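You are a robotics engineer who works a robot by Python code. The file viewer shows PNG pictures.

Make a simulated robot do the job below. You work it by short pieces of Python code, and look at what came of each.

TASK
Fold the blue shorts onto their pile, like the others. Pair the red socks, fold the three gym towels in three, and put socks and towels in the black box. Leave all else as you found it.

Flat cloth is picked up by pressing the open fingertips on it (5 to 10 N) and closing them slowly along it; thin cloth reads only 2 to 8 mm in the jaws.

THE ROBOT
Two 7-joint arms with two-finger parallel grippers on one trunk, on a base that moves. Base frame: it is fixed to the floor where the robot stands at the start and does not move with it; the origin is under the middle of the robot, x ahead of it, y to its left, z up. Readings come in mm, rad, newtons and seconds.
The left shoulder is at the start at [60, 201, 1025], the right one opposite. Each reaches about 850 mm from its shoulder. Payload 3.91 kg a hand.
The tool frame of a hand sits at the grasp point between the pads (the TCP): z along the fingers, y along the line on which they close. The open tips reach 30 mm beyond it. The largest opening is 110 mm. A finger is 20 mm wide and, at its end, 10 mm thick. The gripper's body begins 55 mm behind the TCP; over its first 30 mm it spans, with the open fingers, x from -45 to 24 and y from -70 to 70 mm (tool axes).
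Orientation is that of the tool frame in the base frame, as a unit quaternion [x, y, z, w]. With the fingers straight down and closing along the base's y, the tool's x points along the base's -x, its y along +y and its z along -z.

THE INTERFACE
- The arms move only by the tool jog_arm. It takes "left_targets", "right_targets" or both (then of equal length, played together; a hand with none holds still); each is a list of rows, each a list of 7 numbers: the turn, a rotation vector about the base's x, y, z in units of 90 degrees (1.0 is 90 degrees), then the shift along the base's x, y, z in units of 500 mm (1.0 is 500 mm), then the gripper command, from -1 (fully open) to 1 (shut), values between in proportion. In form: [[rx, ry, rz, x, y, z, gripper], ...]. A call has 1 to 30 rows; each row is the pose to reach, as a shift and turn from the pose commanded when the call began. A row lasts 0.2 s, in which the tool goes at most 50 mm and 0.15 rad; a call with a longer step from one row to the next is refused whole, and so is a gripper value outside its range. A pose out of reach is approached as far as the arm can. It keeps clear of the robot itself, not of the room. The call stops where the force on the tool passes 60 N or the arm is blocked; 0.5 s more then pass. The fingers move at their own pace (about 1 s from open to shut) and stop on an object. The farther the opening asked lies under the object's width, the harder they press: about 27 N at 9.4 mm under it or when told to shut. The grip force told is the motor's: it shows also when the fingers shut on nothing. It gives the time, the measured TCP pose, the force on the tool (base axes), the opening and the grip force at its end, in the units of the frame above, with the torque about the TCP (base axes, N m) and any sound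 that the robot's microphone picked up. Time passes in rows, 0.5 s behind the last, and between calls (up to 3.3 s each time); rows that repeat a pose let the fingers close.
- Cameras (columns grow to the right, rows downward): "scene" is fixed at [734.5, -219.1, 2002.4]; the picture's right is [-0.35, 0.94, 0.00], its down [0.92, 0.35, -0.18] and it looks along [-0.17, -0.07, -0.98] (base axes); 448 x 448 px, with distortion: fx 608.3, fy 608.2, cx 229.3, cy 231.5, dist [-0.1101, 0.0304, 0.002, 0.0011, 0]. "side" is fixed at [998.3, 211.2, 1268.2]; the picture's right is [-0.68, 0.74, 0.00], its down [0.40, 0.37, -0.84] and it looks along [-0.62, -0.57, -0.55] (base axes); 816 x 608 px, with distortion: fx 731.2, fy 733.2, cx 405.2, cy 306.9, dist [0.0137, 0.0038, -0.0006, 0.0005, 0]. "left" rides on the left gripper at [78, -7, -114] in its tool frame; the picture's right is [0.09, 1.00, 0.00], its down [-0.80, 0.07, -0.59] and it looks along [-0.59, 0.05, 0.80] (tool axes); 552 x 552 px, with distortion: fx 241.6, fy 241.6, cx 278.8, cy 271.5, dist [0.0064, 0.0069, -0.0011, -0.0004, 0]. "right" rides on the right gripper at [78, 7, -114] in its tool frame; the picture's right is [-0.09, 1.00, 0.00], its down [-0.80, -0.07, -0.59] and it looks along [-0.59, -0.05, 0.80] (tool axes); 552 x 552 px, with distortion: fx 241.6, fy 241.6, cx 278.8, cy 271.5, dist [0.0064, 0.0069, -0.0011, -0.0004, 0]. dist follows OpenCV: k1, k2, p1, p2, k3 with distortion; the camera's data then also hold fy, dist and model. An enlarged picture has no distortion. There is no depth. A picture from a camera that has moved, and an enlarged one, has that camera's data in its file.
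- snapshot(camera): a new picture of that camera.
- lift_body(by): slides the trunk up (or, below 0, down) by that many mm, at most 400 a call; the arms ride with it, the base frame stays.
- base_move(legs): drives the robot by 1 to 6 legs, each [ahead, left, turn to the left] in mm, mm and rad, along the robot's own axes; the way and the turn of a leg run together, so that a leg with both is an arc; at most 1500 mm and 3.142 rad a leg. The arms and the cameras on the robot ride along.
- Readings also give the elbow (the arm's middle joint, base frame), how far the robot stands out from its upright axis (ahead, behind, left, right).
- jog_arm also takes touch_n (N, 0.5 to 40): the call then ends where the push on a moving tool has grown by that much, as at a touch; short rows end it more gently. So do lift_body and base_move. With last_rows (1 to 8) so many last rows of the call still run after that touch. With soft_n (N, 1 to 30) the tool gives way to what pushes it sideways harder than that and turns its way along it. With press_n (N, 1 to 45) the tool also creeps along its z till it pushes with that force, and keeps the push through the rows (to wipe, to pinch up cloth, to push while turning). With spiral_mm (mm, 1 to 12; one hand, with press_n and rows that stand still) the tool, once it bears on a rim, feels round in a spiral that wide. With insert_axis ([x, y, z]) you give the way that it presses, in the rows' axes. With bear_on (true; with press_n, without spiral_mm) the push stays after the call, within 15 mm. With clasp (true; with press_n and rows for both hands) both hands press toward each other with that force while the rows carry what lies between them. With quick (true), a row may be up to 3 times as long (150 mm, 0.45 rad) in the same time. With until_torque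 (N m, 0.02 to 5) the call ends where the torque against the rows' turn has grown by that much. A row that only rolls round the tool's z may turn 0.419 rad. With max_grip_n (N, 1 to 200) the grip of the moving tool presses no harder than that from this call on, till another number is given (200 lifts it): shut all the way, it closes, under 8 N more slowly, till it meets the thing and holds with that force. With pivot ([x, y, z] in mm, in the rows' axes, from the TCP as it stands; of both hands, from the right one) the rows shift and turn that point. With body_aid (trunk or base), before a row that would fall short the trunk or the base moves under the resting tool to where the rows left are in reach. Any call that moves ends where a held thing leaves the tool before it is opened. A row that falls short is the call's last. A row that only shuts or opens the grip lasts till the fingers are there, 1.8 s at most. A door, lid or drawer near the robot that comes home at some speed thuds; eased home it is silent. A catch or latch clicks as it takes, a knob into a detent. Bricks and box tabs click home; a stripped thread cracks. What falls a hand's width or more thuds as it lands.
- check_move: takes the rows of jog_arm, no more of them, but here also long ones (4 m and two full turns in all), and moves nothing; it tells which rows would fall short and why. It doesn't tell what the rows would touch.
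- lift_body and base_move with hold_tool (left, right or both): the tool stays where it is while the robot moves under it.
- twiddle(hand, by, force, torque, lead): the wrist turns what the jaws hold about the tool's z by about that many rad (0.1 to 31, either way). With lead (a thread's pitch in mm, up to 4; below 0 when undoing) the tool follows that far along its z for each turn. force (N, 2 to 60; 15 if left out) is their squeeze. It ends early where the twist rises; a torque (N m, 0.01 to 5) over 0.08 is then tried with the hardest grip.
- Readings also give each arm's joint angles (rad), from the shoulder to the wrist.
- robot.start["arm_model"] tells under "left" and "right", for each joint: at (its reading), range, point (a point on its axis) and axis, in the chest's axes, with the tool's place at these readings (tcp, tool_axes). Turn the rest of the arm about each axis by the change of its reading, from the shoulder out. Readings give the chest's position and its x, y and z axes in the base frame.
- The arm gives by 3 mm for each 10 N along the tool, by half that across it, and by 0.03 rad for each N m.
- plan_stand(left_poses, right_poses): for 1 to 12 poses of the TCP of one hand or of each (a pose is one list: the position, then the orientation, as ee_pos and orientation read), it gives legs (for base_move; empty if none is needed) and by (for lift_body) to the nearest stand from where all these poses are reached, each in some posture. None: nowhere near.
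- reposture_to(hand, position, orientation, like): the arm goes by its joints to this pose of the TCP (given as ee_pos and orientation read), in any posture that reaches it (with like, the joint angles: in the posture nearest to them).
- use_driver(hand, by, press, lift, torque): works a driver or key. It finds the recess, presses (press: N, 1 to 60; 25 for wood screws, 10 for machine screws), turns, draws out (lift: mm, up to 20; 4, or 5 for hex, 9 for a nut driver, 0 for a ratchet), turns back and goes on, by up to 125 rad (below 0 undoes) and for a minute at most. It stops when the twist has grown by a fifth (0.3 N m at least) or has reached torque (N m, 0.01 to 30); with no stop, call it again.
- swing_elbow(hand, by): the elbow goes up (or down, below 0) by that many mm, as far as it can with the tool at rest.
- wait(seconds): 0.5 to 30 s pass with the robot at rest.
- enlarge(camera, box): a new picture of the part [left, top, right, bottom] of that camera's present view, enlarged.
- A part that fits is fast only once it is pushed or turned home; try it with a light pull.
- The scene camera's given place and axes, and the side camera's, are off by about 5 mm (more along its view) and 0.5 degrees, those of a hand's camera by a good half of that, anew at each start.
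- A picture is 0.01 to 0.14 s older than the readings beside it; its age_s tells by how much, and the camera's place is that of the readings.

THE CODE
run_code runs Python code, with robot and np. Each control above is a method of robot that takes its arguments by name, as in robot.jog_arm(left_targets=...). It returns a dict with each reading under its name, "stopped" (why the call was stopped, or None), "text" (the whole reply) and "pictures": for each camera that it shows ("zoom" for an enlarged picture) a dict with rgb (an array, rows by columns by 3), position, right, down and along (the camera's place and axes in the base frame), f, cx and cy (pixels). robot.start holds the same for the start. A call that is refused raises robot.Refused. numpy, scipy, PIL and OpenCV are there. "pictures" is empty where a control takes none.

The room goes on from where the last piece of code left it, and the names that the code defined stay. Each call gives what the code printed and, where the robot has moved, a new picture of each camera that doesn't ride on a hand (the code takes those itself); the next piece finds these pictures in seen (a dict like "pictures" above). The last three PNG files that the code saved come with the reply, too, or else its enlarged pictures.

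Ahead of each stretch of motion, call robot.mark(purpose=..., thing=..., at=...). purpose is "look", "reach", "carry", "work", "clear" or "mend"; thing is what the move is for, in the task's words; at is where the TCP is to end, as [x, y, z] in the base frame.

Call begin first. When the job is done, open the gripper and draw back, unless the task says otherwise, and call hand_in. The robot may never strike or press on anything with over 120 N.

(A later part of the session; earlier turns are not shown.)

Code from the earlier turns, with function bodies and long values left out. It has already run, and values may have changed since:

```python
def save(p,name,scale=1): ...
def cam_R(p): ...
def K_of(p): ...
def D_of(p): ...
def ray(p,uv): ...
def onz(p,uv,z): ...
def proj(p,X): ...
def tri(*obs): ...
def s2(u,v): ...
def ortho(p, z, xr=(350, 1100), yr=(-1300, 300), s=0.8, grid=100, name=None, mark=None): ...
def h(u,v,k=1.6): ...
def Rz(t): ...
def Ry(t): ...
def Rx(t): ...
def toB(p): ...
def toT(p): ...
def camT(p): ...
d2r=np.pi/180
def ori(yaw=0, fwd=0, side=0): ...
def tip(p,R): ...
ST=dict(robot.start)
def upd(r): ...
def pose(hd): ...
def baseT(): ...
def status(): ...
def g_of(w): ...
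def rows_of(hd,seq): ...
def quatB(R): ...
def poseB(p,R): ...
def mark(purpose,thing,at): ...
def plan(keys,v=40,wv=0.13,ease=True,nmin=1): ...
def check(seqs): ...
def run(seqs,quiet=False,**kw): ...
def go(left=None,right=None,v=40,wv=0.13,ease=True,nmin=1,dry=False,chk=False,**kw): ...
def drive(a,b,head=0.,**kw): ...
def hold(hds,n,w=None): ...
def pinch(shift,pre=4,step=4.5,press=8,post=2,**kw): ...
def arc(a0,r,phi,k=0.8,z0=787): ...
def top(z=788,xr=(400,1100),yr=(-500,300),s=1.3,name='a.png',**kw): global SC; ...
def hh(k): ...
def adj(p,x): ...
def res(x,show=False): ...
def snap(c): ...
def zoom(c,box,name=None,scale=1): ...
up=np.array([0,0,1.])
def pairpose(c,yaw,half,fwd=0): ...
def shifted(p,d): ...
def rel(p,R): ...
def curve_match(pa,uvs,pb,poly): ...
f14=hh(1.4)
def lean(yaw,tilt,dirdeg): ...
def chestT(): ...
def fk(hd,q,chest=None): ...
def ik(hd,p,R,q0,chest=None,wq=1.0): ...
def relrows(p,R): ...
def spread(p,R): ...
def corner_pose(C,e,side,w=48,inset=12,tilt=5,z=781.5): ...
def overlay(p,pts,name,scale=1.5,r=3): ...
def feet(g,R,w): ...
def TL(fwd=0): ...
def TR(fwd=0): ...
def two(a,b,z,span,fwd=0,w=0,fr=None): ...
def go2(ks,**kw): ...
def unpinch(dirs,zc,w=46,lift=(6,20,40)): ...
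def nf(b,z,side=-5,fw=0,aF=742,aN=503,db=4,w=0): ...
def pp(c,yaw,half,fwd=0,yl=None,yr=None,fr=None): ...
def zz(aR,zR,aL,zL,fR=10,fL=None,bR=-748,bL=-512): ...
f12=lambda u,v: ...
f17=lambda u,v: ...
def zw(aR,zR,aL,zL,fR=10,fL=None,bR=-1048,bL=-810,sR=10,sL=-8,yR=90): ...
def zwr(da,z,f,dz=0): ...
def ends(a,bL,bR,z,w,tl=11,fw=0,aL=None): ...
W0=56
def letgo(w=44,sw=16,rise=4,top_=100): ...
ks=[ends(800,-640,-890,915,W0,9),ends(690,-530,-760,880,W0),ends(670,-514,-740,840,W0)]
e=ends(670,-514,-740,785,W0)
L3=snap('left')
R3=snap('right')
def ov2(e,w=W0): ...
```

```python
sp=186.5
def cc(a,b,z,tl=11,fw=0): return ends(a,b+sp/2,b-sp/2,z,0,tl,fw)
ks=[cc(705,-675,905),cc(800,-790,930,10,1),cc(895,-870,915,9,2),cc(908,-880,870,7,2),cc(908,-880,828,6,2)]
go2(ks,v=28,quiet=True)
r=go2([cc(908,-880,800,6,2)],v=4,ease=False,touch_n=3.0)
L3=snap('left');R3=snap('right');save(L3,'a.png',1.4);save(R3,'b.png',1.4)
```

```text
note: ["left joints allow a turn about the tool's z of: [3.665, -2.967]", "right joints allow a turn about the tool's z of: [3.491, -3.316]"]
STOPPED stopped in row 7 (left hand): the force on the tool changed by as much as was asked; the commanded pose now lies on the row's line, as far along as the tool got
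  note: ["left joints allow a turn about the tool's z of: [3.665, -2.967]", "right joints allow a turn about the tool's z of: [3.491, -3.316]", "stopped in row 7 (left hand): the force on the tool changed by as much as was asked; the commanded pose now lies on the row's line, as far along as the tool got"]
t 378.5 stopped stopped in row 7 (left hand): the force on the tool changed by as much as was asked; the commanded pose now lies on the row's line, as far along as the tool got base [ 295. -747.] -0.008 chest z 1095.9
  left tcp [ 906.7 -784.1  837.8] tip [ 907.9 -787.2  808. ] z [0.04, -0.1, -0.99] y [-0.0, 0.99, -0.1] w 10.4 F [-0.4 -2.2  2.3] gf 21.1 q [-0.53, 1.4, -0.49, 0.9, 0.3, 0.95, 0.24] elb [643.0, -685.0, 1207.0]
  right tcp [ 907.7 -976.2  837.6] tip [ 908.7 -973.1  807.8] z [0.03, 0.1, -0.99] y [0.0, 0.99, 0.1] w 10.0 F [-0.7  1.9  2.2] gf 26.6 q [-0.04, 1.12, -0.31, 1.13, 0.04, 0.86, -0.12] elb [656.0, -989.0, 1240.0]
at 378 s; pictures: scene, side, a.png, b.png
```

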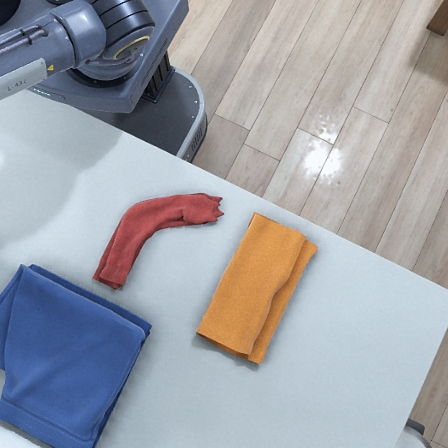

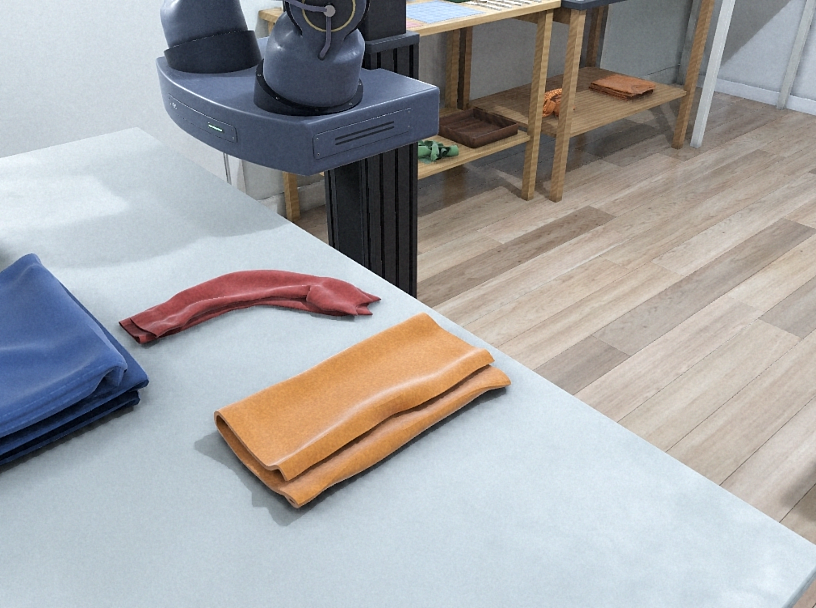

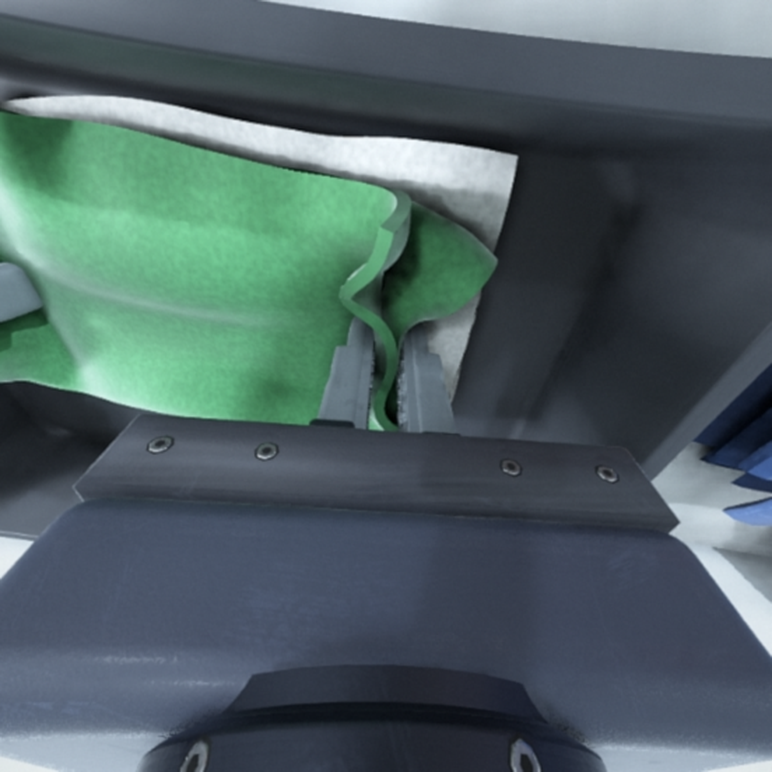

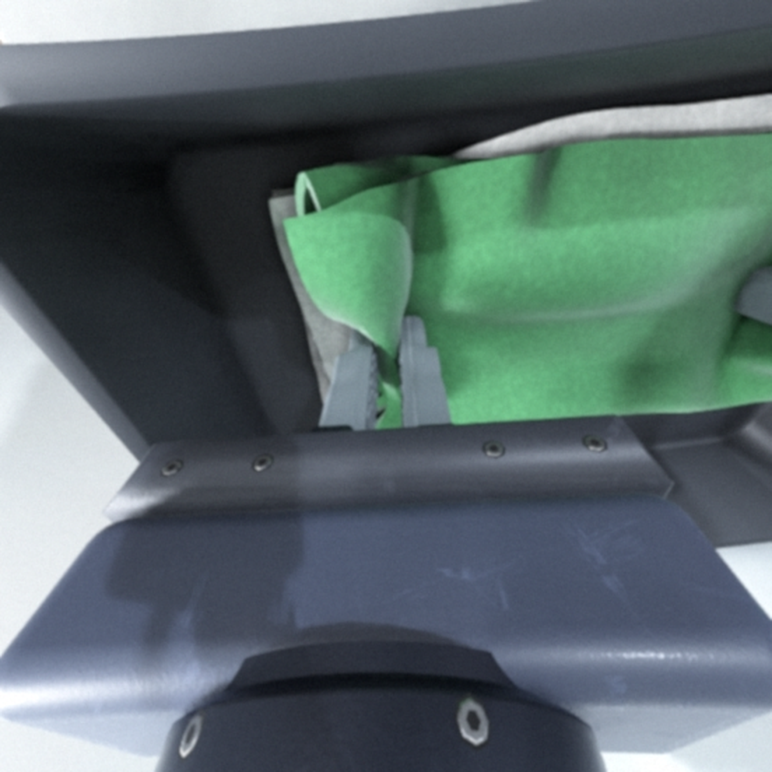

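```python
mark('clear','gym towels',[908,-745,945])
letgo(w=44,sw=25,rise=6,top_=95)
L3=snap('left');R3=snap('right');save(L3,'a.png',1.4);save(R3,'b.png',1.4)
```

```text
note: ["left joints allow a turn about the tool's z of: [3.665, -3.142]", "right joints allow a turn about the tool's z of: [3.665, -3.142]"]
t 382.0 stopped None base [ 295. -747.] -0.008 chest z 1095.9
  left tcp [ 906.8 -741.5  943.9] tip [ 907.9 -744.3  914.1] z [0.03, -0.09, -0.99] y [-0.0, 1.0, -0.09] w 43.7 F [-0.9 -0.6 -0.5] gf 0.1 q [-0.55, 1.16, -0.51, 1.0, 0.24, 1.09, 0.2] elb [620.0, -654.0, 1277.0]
  right tcp [  907.5 -1019.4   944. ] tip [  908.6 -1016.3   914.2] z [0.03, 0.1, -0.99] y [-0.0, 0.99, 0.1] w 44.0 F [-0.5 -0.2  0. ] gf 0.0 q [-0.04, 0.92, -0.32, 1.1, 0.01, 1.07, -0.16] elb [621.0, -1010.0, 1293.0]
at 382 s; pictures: scene, side, a.png, b.png
```

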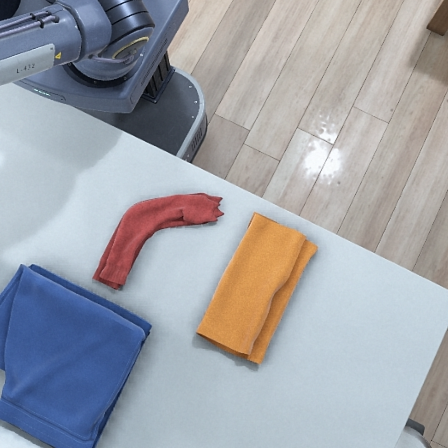

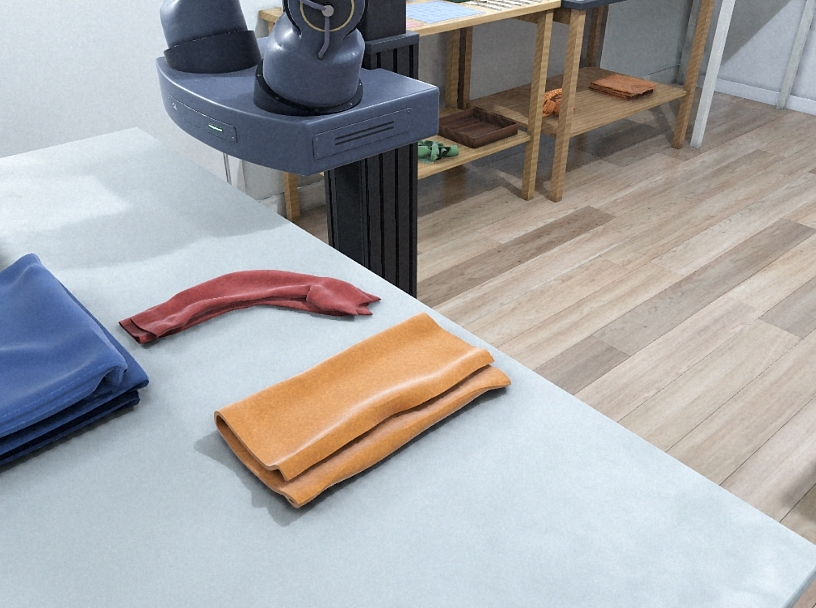

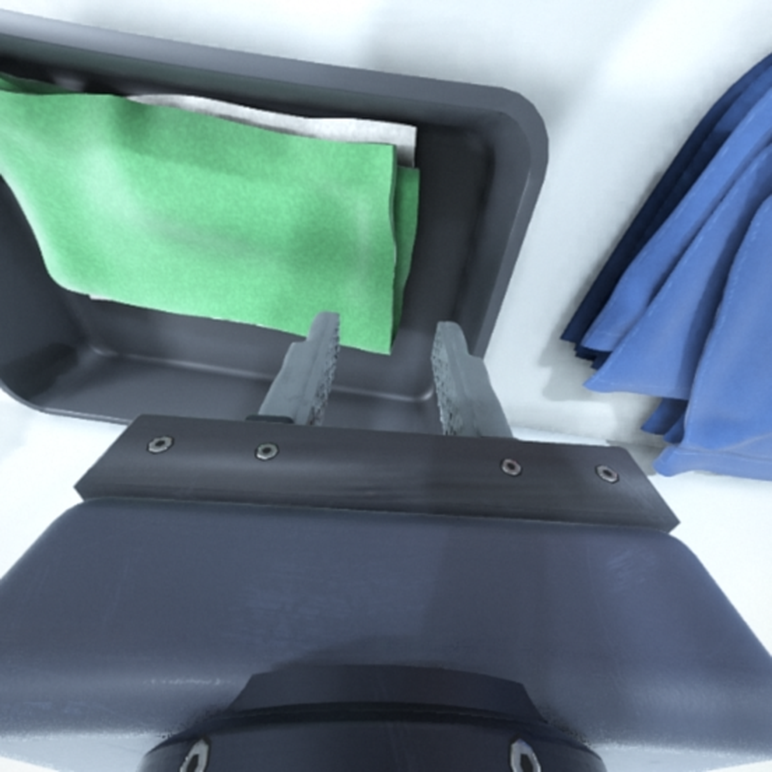

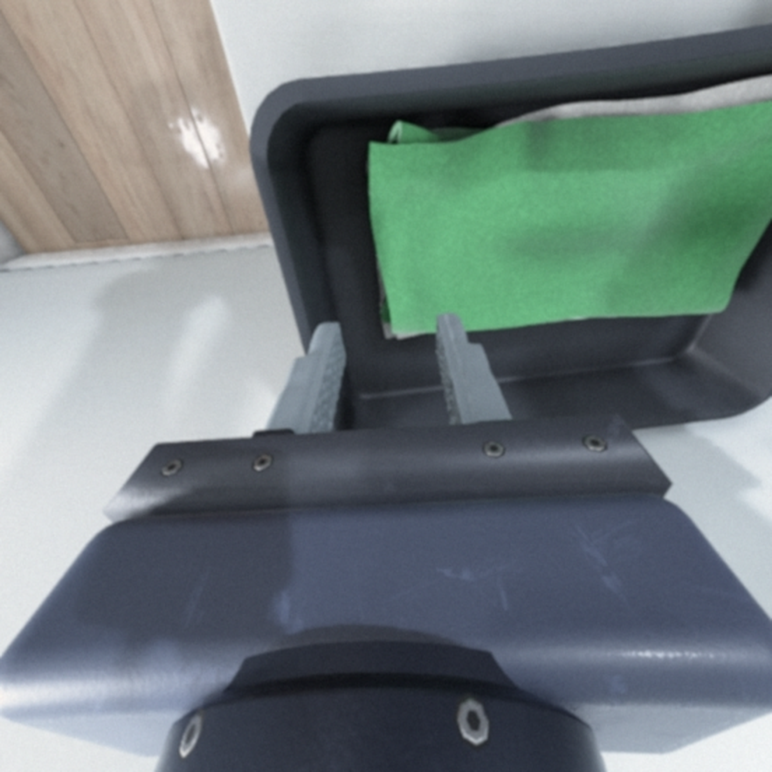

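```python
top(790,xr=(440,800),yr=(-480,-20),s=2.2)
def chest_at(a,b,h): return np.array([a,b,1095.6]),Rz(h*d2r)
print(chestT())
for (a,b,h) in((240,-440,40),(220,-420,35),(200,-460,40)):
    ch=chest_at(a,b,h)
    for hd,pt,R in(('left',[514,-141,785],lean(90,11,0)),('right',[736,-141,785],lean(90,11,180))):
        q,err=ik(hd,tip(pt,R),R,ST[hd+'_joint angles'],ch)
        _,_,pts=fk(hd,q,ch);print(a,b,h,hd,q.round(2),round(err,1),pts[3].round(),pts[5].round())
```

```text
(array([ 297.7, -747.7, 1095.9]), array([[ 1.,  0.,  0.],
       [-0.,  1., -0.],
       [-0.,  0.,  1.]]))
240 -440 40 left [-0.6  1.  -0.4  2.   0.7  0.1  0.6] 0.0 [ 395. -164. 1318.] [ 469. -141. 1016.]
240 -440 40 right [-0.1  1.2 -0.1  1.1 -0.1  1.  -0.7] 0.0 [ 653. -348. 1212.] [ 781. -141. 1016.]
220 -420 35 left [-0.6  1.  -0.4  2.   0.7  0.1  0.6] 0.0 [ 398. -158. 1319.] [ 469. -141. 1016.]
220 -420 35 right [-0.2  1.3 -0.1  1.  -0.1  1.1 -0.7] 0.0 [ 633. -347. 1197.] [ 781. -141. 1016.]
200 -460 40 left [-0.7  1.1 -0.5  1.9  0.7  0.2  0.6] 0.0 [ 372. -203. 1306.] [ 469. -141. 1016.]
200 -460 40 right [-0.1  1.4 -0.1  0.8 -0.1  1.2 -0.7] 0.0 [ 617. -355. 1173.] [ 781. -141. 1016.]
at 382 s; pictures: a.png
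```

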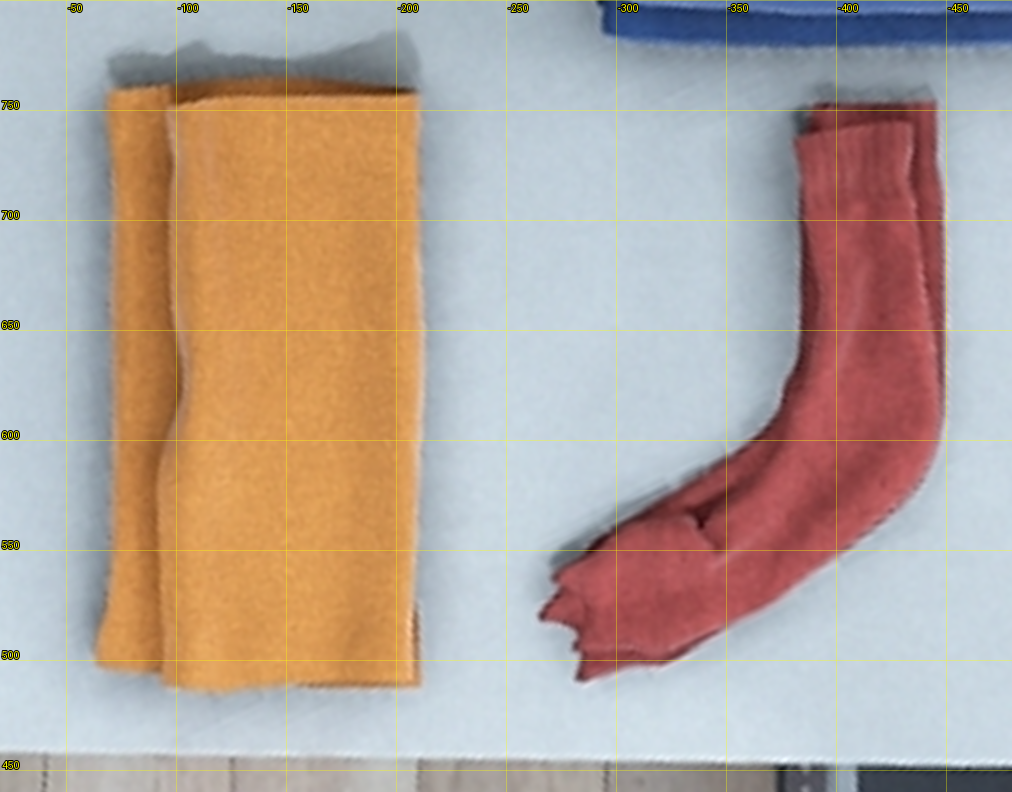

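```python
def ends2(c,half,yaw,z,w,tl=11):
    d=Rz(yaw*d2r)@np.array([0,1.,0]);c=np.array([c[0],c[1],z])
    Rl=lean(yaw,tl,yaw-90);Rr=lean(yaw,tl,yaw+90)
    return (tip(c+d*half,Rl),Rl,w),(tip(c-d*half,Rr),Rr,w)
e=ends2((625.5,-142),114,90,785,W0)
mark('reach','gym towels',e[0][0])
drive(238,-440,40*d2r);status()
ks=[ends2((700,-145),125,65,895,W0,8),ends2((630,-142),115,88,855,W0),ends2((625.5,-142),114,90,835,W0)]
q=go2(ks+[e],dry=True)
```

```text
t 384.6 stopped None base [ 236. -434.] 0.695 chest z 1095.9
  left tcp [700.8 -35.  943.7] tip [703.6 -36.6 913.9] z [0.09, -0.05, -0.99] y [-0.64, 0.76, -0.1] w 43.7 F [ 0.  -1.  -0.5] gf 0.2 q [-0.55, 1.16, -0.51, 1.0, 0.24, 1.09, 0.2] elb [424.0, -152.0, 1278.0]
  right tcp [ 880.6 -246.4  943.8] tip [ 879.5 -243.5  914. ] z [-0.04, 0.1, -0.99] y [-0.64, 0.76, 0.1] w 44.0 F [-0.4 -0.3 -0.1] gf 0.0 q [-0.04, 0.92, -0.32, 1.1, 0.01, 1.07, -0.16] elb [655.0, -423.0, 1293.0]
check 10 rows: every row is in reach
at 385 s; pictures: scene, side
```

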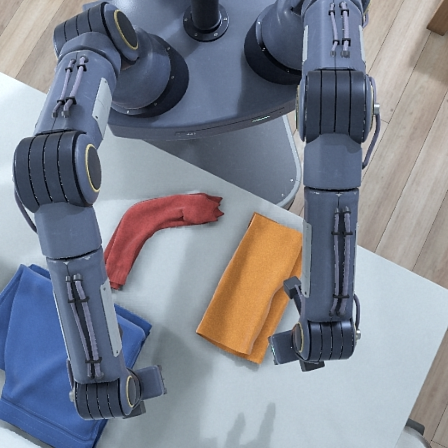

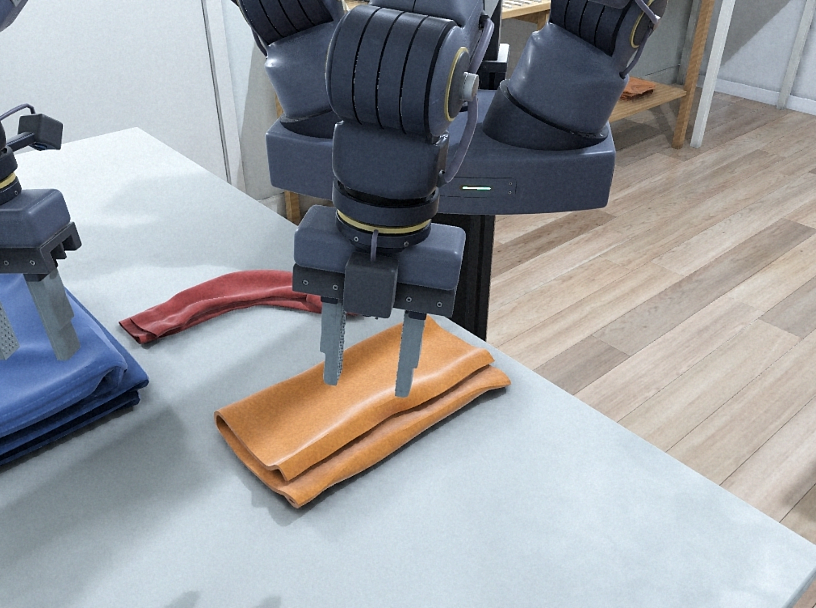

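```python
go2(ks,v=30,wv=0.14)
L3=snap('left');R3=snap('right');ov2(e)
```

```text
note: ["left joints allow a turn about the tool's z of: [5.411, -2.793]", "right joints allow a turn about the tool's z of: [4.189, -2.618]"]
t 387.4 stopped None base [ 236. -434.] 0.693 chest z 1095.9
  left tcp [ 505.6 -142.1  864.5] tip [ 511.2 -142.   835. ] z [0.19, 0.0, -0.98] y [-0.98, -0.0, -0.19] w 55.5 F [-0.  -0.7 -0.1] gf 0.0 q [-0.77, 0.9, -0.51, 2.09, 0.6, 0.22, 0.71] elb [363.0, -197.0, 1357.0]
  right tcp [ 744.4 -141.9  864.3] tip [ 738.7 -142.   834.9] z [-0.19, -0.0, -0.98] y [-0.98, -0.0, 0.19] w 54.0 F [-0.2 -0.2  0.3] gf 0.1 q [-0.16, 1.13, -0.09, 1.12, -0.14, 1.07, -0.66] elb [645.0, -359.0, 1247.0]
at 387 s; pictures: scene, side, a.png, b.png
```

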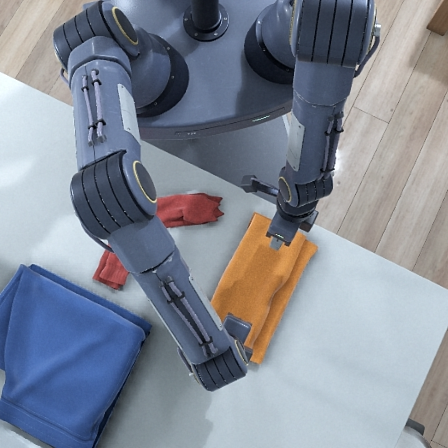

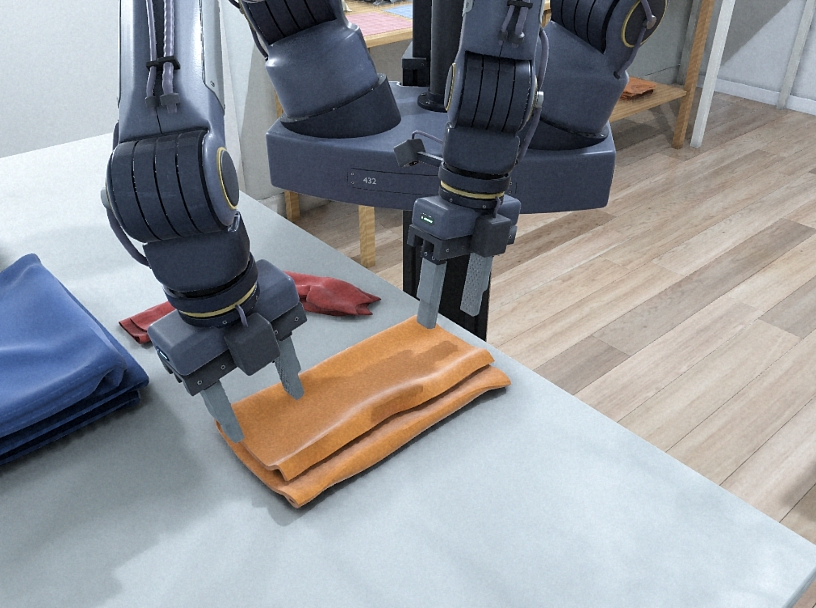

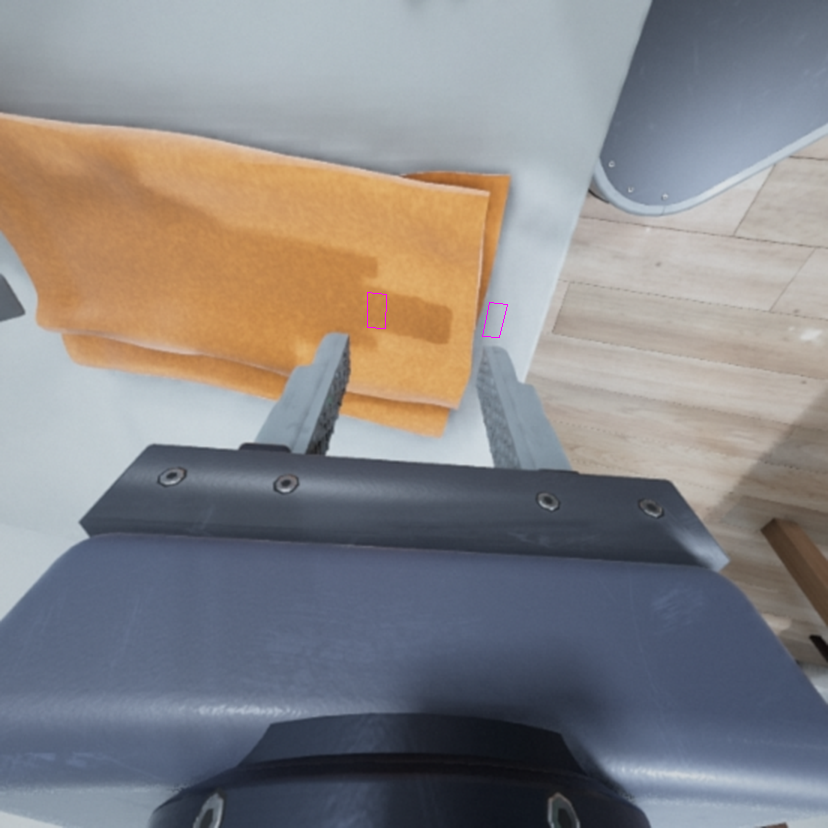

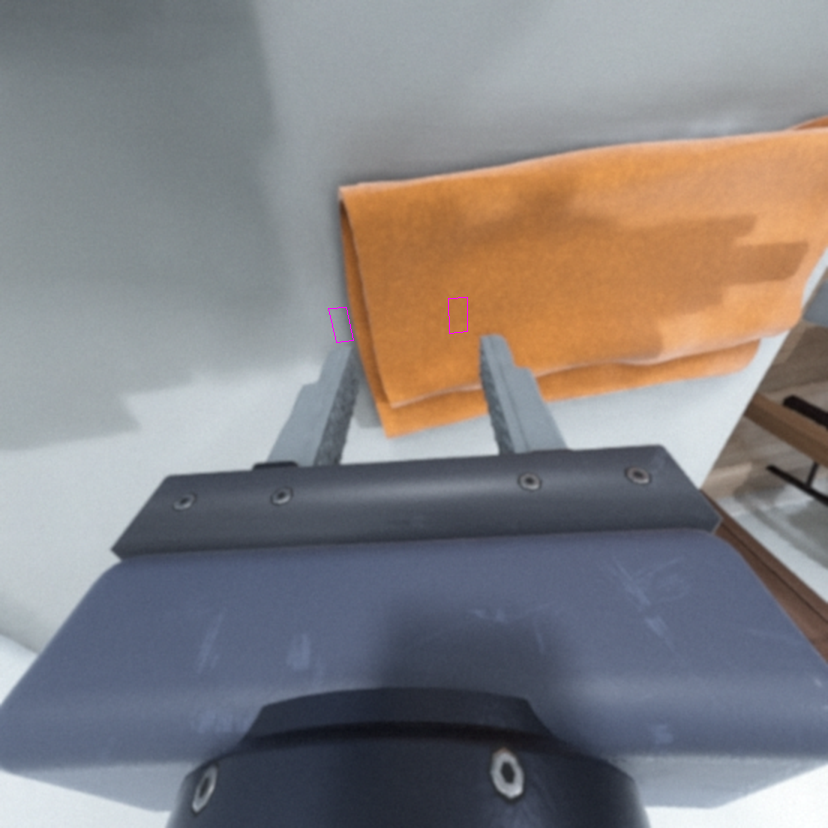

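```python
go2([ends2((626.7,-142),115.3,90,791,W0)],v=18,quiet=True)
pinch({'left':[19,0,0],'right':[-19,0,0]},pre=4,step=5.7,press=8,post=2)
tp=lambda hd:pose(hd)[0]+30*pose(hd)[1][:,2]
if min(ST['left_width'],ST['right_width'])>6:
    cO=(tp('left')+tp('right'))/2;hO=np.linalg.norm((tp('left')-tp('right'))[:2])/2;print(cO,hO)
    mark('carry','gym towels',[908,-785,850])
    go2([ends2(cO,hO,90,812,0),ends2(cO+[2,0,0],hO,89,850,0)],v=13)
za=zoom('side',[180,200,580,500],'c.png',1.3);zl=zoom('left',[80,60,450,390],'a.png',1.3);zr=zoom('right',[100,60,470,390],'b.png',1.3)
```

```text
note: ["left joints allow a turn about the tool's z of: [5.585, -2.967]", "right joints allow a turn about the tool's z of: [4.189, -2.618]"]
  note: ["left joints allow a turn about the tool's z of: [5.411, -2.967]", "right joints allow a turn about the tool's z of: [4.189, -2.793]"]
t 392.2 stopped None base [ 236. -434.] 0.693 chest z 1095.9
  left tcp [ 525.8 -141.9  816.8] tip [ 531.7 -142.   787.4] z [0.2, -0.0, -0.98] y [-0.98, -0.0, -0.2] w 13.7 F [-2.1 -0.3  8.6] gf 24.8 q [-0.64, 1.03, -0.39, 1.99, 0.62, 0.12, 0.68] elb [399.0, -170.0, 1317.0]
  right tcp [ 729.1 -141.3  817.4] tip [ 723.5 -141.   787.9] z [-0.19, 0.01, -0.98] y [-0.98, 0.0, 0.19] w 10.4 F [ 1.6 -0.   8.3] gf 24.7 q [-0.15, 1.21, -0.09, 1.16, -0.14, 0.95, -0.65] elb [649.0, -348.0, 1226.0]
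[ 627.6 -141.5  787.7] 95.89883685898988
  note: ["left joints allow a turn about the tool's z of: [5.236, -2.793]", "right joints allow a turn about the tool's z of: [4.189, -2.793]"]
t 394.5 stopped None base [ 236. -434.] 0.693 chest z 1095.9
  left tcp [ 528.5 -140.1  876.1] tip [ 534.2 -140.1  846.6] z [0.19, -0.0, -0.98] y [-0.98, 0.01, -0.19] w 12.6 F [ 0.2 -0.6 -0.5] gf 21.3 q [-0.83, 0.92, -0.56, 2.01, 0.58, 0.31, 0.74] elb [366.0, -212.0, 1357.0]
  right tcp [ 729.5 -144.3  875.2] tip [ 723.7 -144.3  845.8] z [-0.19, 0.0, -0.98] y [-0.98, 0.02, 0.19] w 9.2 F [-0.5 -0.3 -0.2] gf 22.0 q [-0.18, 1.09, -0.09, 1.19, -0.14, 1.04, -0.62] elb [640.0, -363.0, 1262.0]
at 395 s; pictures: scene, side, c.png, a.png, b.png
```

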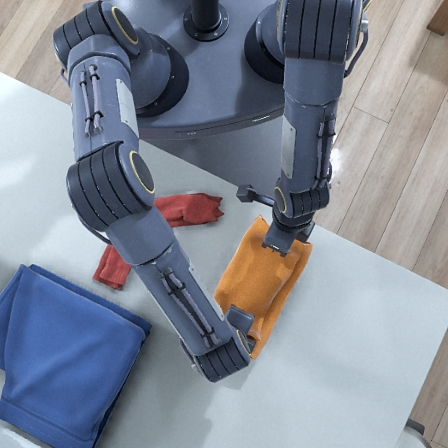

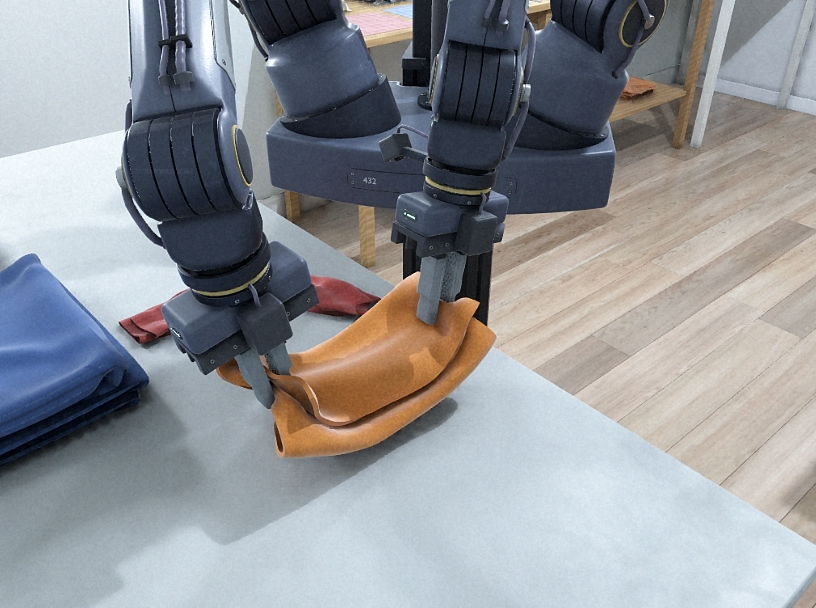

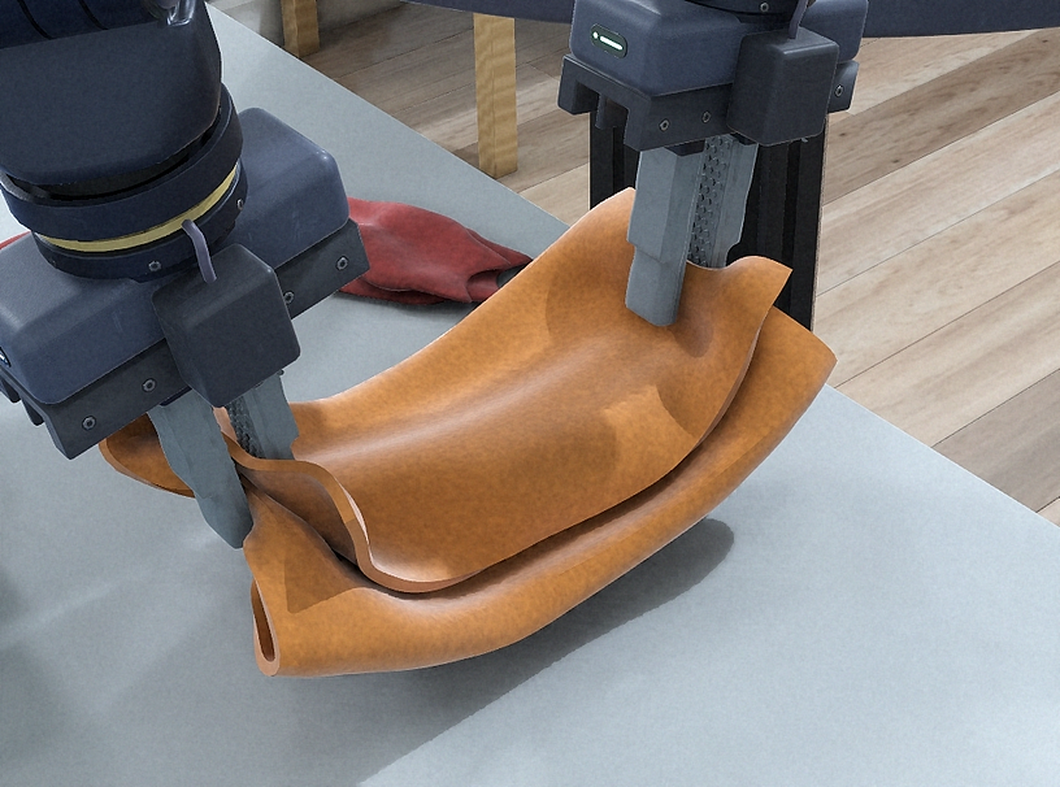

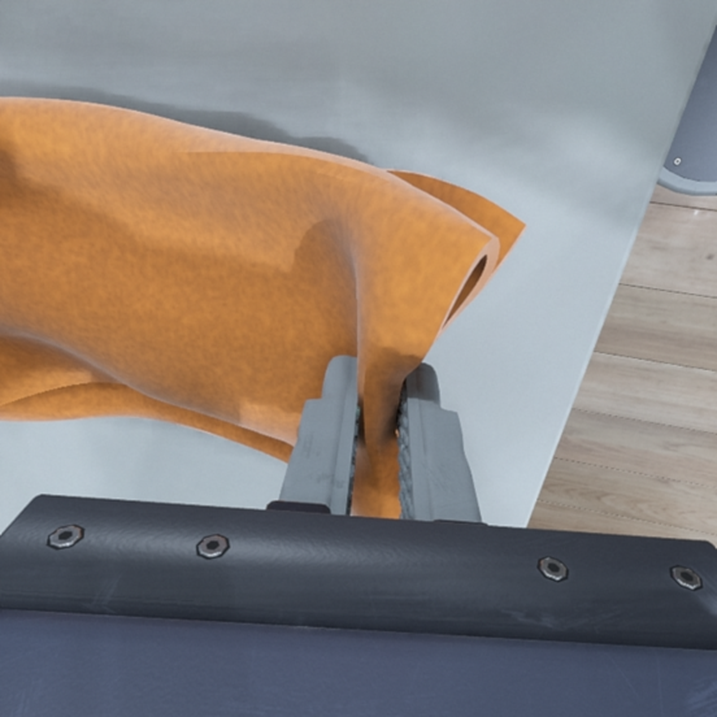

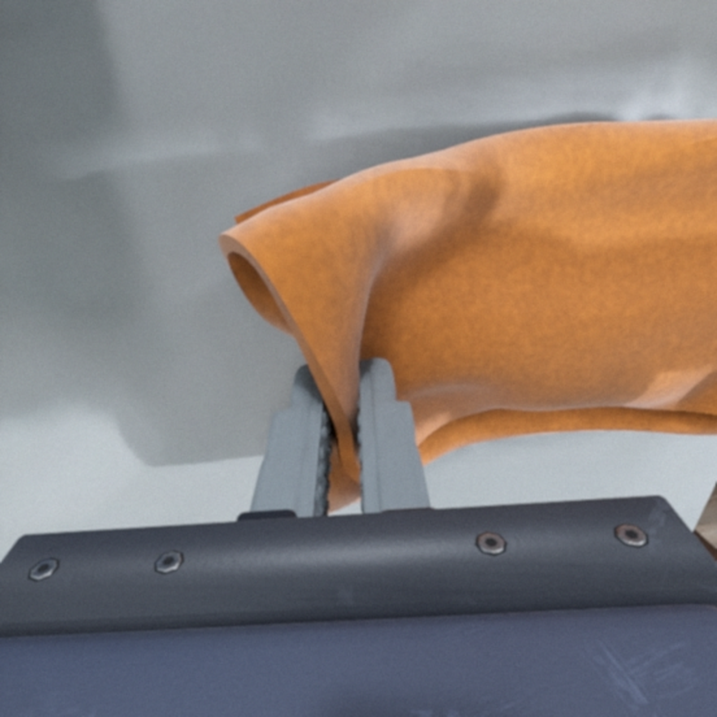

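```python
h0=baseT()[2]/d2r
ks=[ends2((660,-150),97,76,900,0),ends2((757,-177),98,h0,935,0)]
q=go2(ks,dry=True)
go2(ks,v=22,wv=0.11,quiet=True)
drive(297,-745,0);status()
L3=snap('left');R3=snap('right');save(L3,'a.png',1.4);save(R3,'b.png',1.4)
```

```text
check 8 rows: every row is in reach
  note: ["left joints allow a turn about the tool's z of: [3.84, -3.142]", "right joints allow a turn about the tool's z of: [3.665, -3.316]"]
t 400.2 stopped None base [ 295. -736.] 0.011 chest z 1095.9
  left tcp [ 859.8 -765.2  964.3] tip [ 859.9 -771.   934.9] z [0.0, -0.19, -0.98] y [-0.01, 0.98, -0.19] w 8.9 F [-0.5 -4.1 -0.2] gf 26.5 q [-0.61, 1.06, -0.42, 1.17, 0.26, 1.04, 0.24] elb [595.0, -634.0, 1310.0]
  right tcp [ 862.5 -971.4  963.9] tip [ 862.4 -965.5  934.5] z [-0.01, 0.2, -0.98] y [-0.01, 0.98, 0.2] w 9.2 F [-0.4  3.3 -0.2] gf 21.1 q [-0.06, 0.77, -0.26, 1.32, 0.04, 1.04, -0.15] elb [593.0, -1004.0, 1329.0]
at 400 s; pictures: scene, side, a.png, b.png
```

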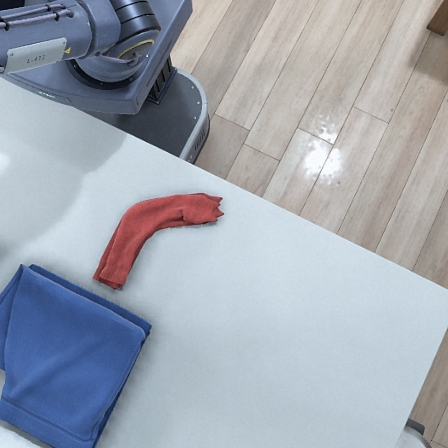

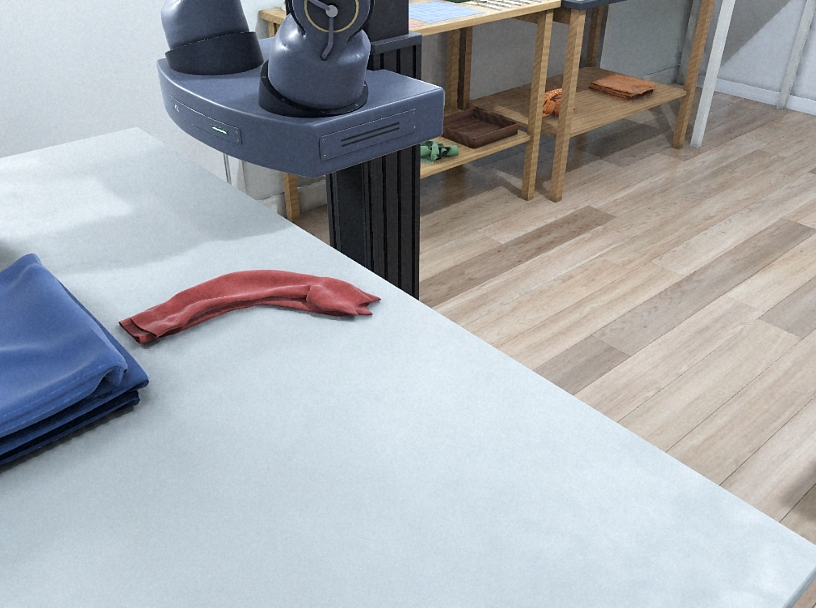

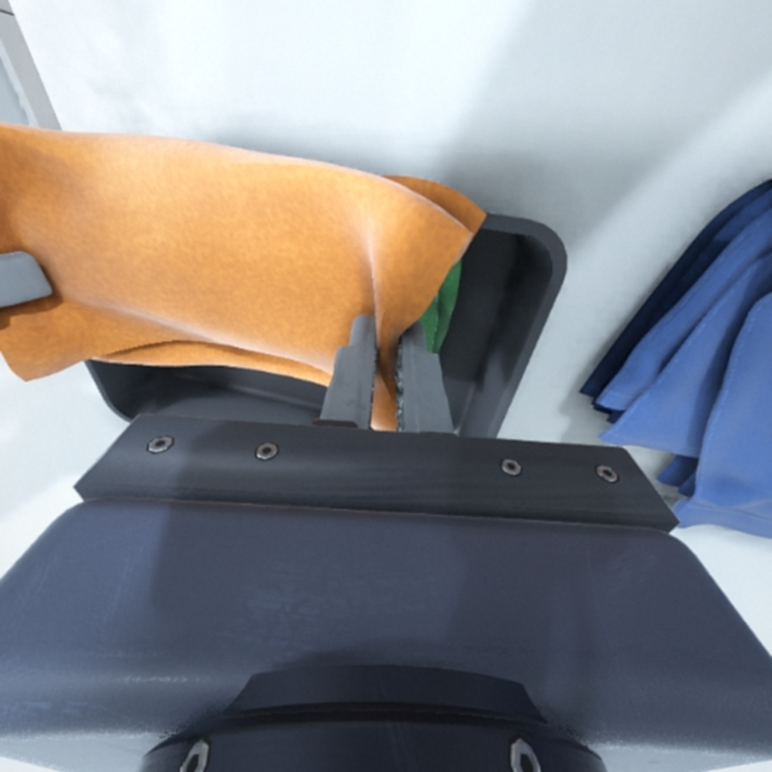

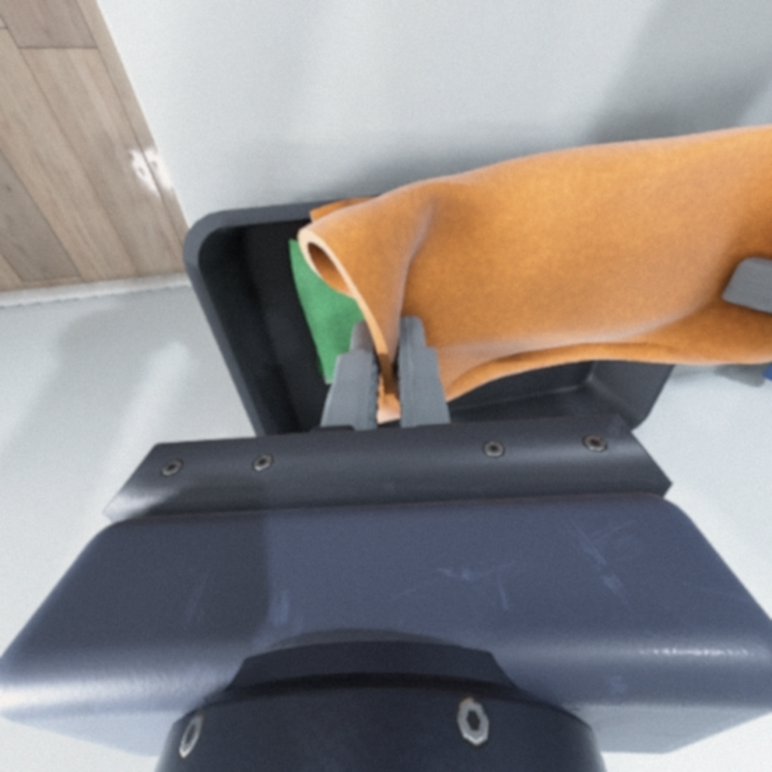

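```python
sp=192
ks=[cc(900,-877,922,9,6),cc(920,-880,885,7,8),cc(918,-880,862,6,8),cc(910,-880,840,6,5)]
q=go2(ks,dry=True)
go2(ks,v=18,quiet=True)
r=go2([cc(907,-880,812,6,3)],v=4,ease=False,touch_n=3.0)
L3=snap('left');R3=snap('right');save(L3,'a.png',1.4);save(R3,'b.png',1.4)
```

```text
check 4 rows: every row is in reach
  note: ["left joints allow a turn about the tool's z of: [3.665, -2.967]", "right joints allow a turn about the tool's z of: [3.665, -3.316]"]
STOPPED stopped in row 6 (left hand): the force on the tool changed by as much as was asked; the commanded pose now lies on the row's line, as far along as the tool got
  note: ["left joints allow a turn about the tool's z of: [3.665, -2.967]", "right joints allow a turn about the tool's z of: [3.665, -3.316]", "stopped in row 6 (left hand): the force on the tool changed by as much as was asked; the commanded pose now lies on the row's line, as far along as the tool got"]
t 404.2 stopped stopped in row 6 (left hand): the force on the tool changed by as much as was asked; the commanded pose now lies on the row's line, as far along as the tool got base [ 295. -736.] 0.011 chest z 1095.9
  left tcp [ 906.6 -781.3  854.7] tip [ 908.7 -784.6  824.9] z [0.07, -0.11, -0.99] y [-0.01, 0.99, -0.11] w 8.9 F [-0.1 -2.4  2.2] gf 27.3 q [-0.55, 1.36, -0.43, 0.92, 0.22, 0.93, 0.29] elb [637.0, -669.0, 1220.0]
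  right tcp [ 906.8 -978.8  853.5] tip [ 908.7 -975.5  823.8] z [0.06, 0.11, -0.99] y [0.0, 0.99, 0.11] w 8.9 F [-0.3  2.5  1.8] gf 21.0 q [-0.0, 1.04, -0.28, 1.19, 0.01, 0.83, -0.13] elb [649.0, -992.0, 1257.0]
at 404 s; pictures: scene, side, a.png, b.png
```

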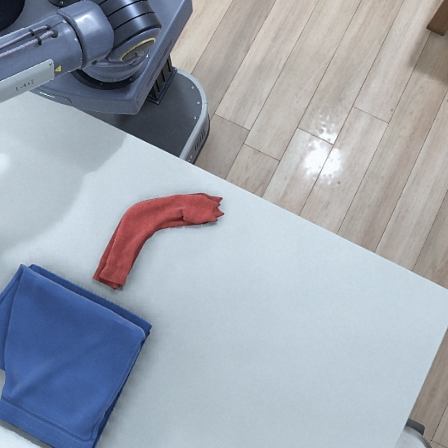

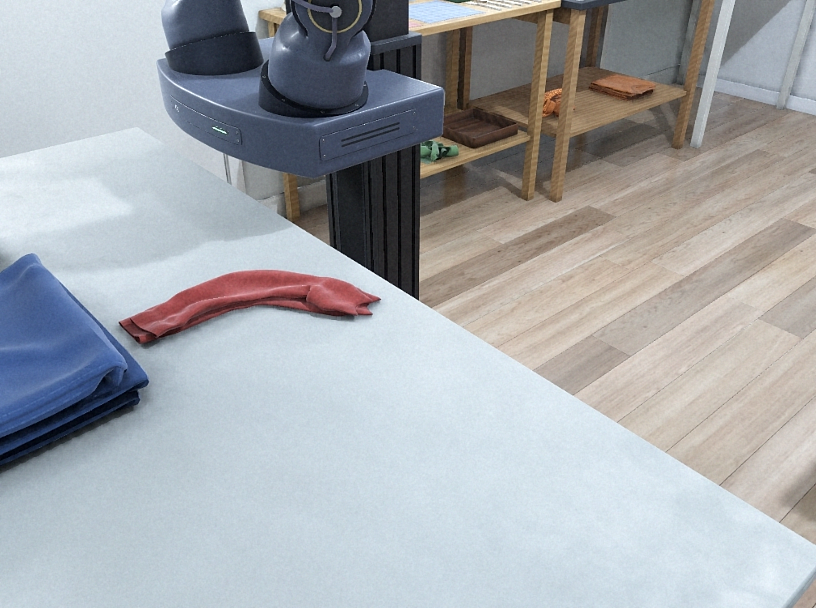

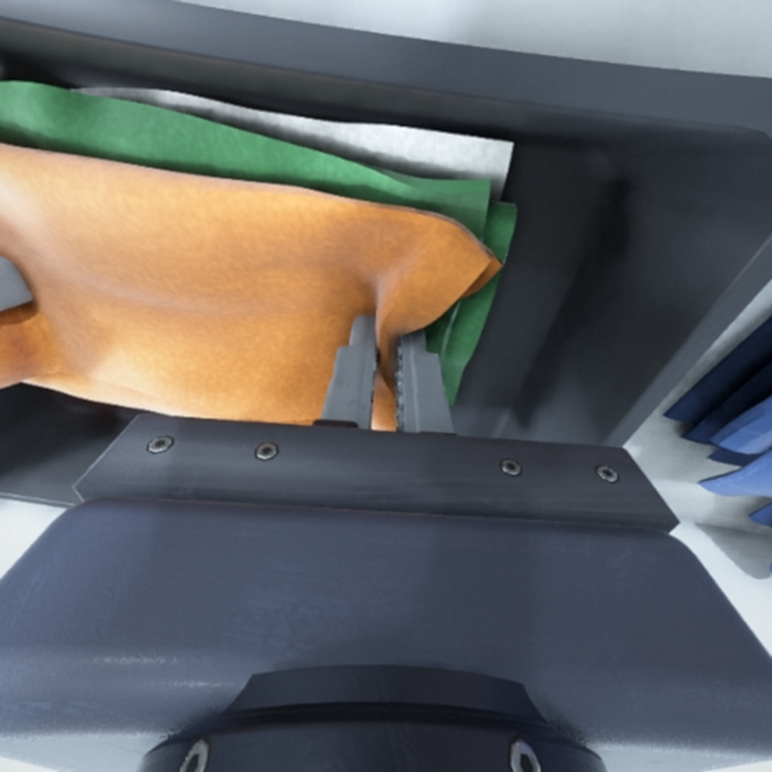

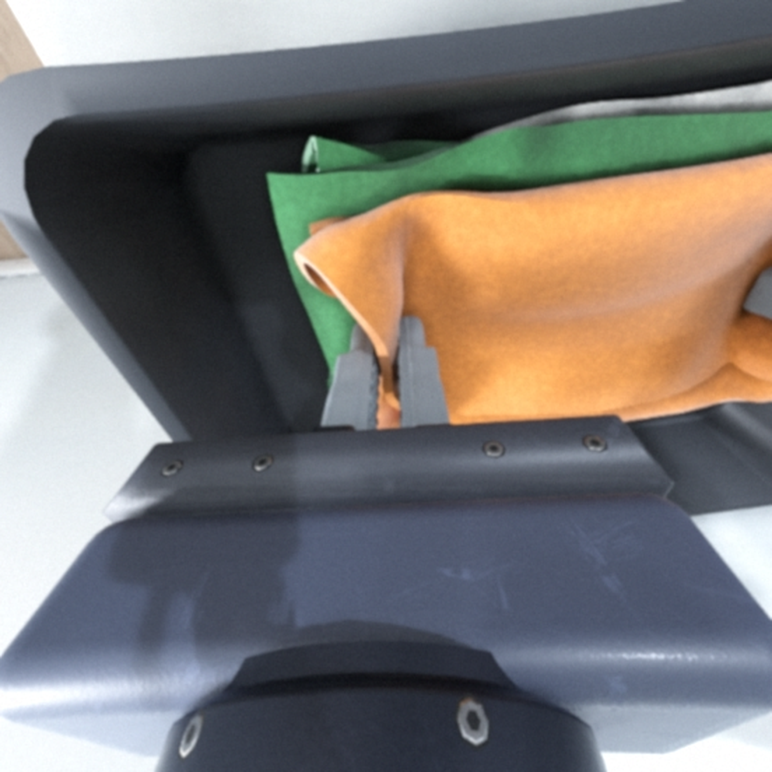

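```python
print('near',onz(L3,[f14(400,207),f14(250,182),f14(50,150)],832),onz(R3,[f14(420,195),f14(600,180),f14(760,155)],832))
print('far',onz(L3,[f14(300,422),f14(150,410),f14(30,382)],828),onz(R3,[f14(640,419),f14(765,400)],828))
print('green near',onz(L3,[f14(489,181),f14(250,133),f14(20,82)],815),onz(R3,[f14(267,173),f14(600,120)],815))
ortho(L3,830,xr=(800,1080),yr=(-1080,-680),s=2.4,grid=50,name='a.png');ortho(R3,830,xr=(800,1080),yr=(-1080,-680),s=2.4,grid=50,name='b.png')
```

```text
near [[ 851.4 -787.3  832. ]
 [ 849.8 -841.1  832. ]
 [ 849.  -912.1  832. ]] [[ 847.8 -960.4  832. ]
 [ 850.7 -895.5  832. ]
 [ 850.4 -838.5  832. ]]
far [[  977.9  -835.4   828. ]
 [  987.7  -932.6   828. ]
 [  977.8 -1003.2   828. ]] [[ 994.1 -821.6  828. ]
 [ 993.2 -741.1  828. ]]
green near [[ 842.9 -756.4  815. ]
 [ 837.6 -846.2  815. ]
 [ 832.9 -927.9  815. ]] [[  838.  -1013.1   815. ]
 [  835.1  -890.4   815. ]]
at 404 s; pictures: a.png, b.png
```

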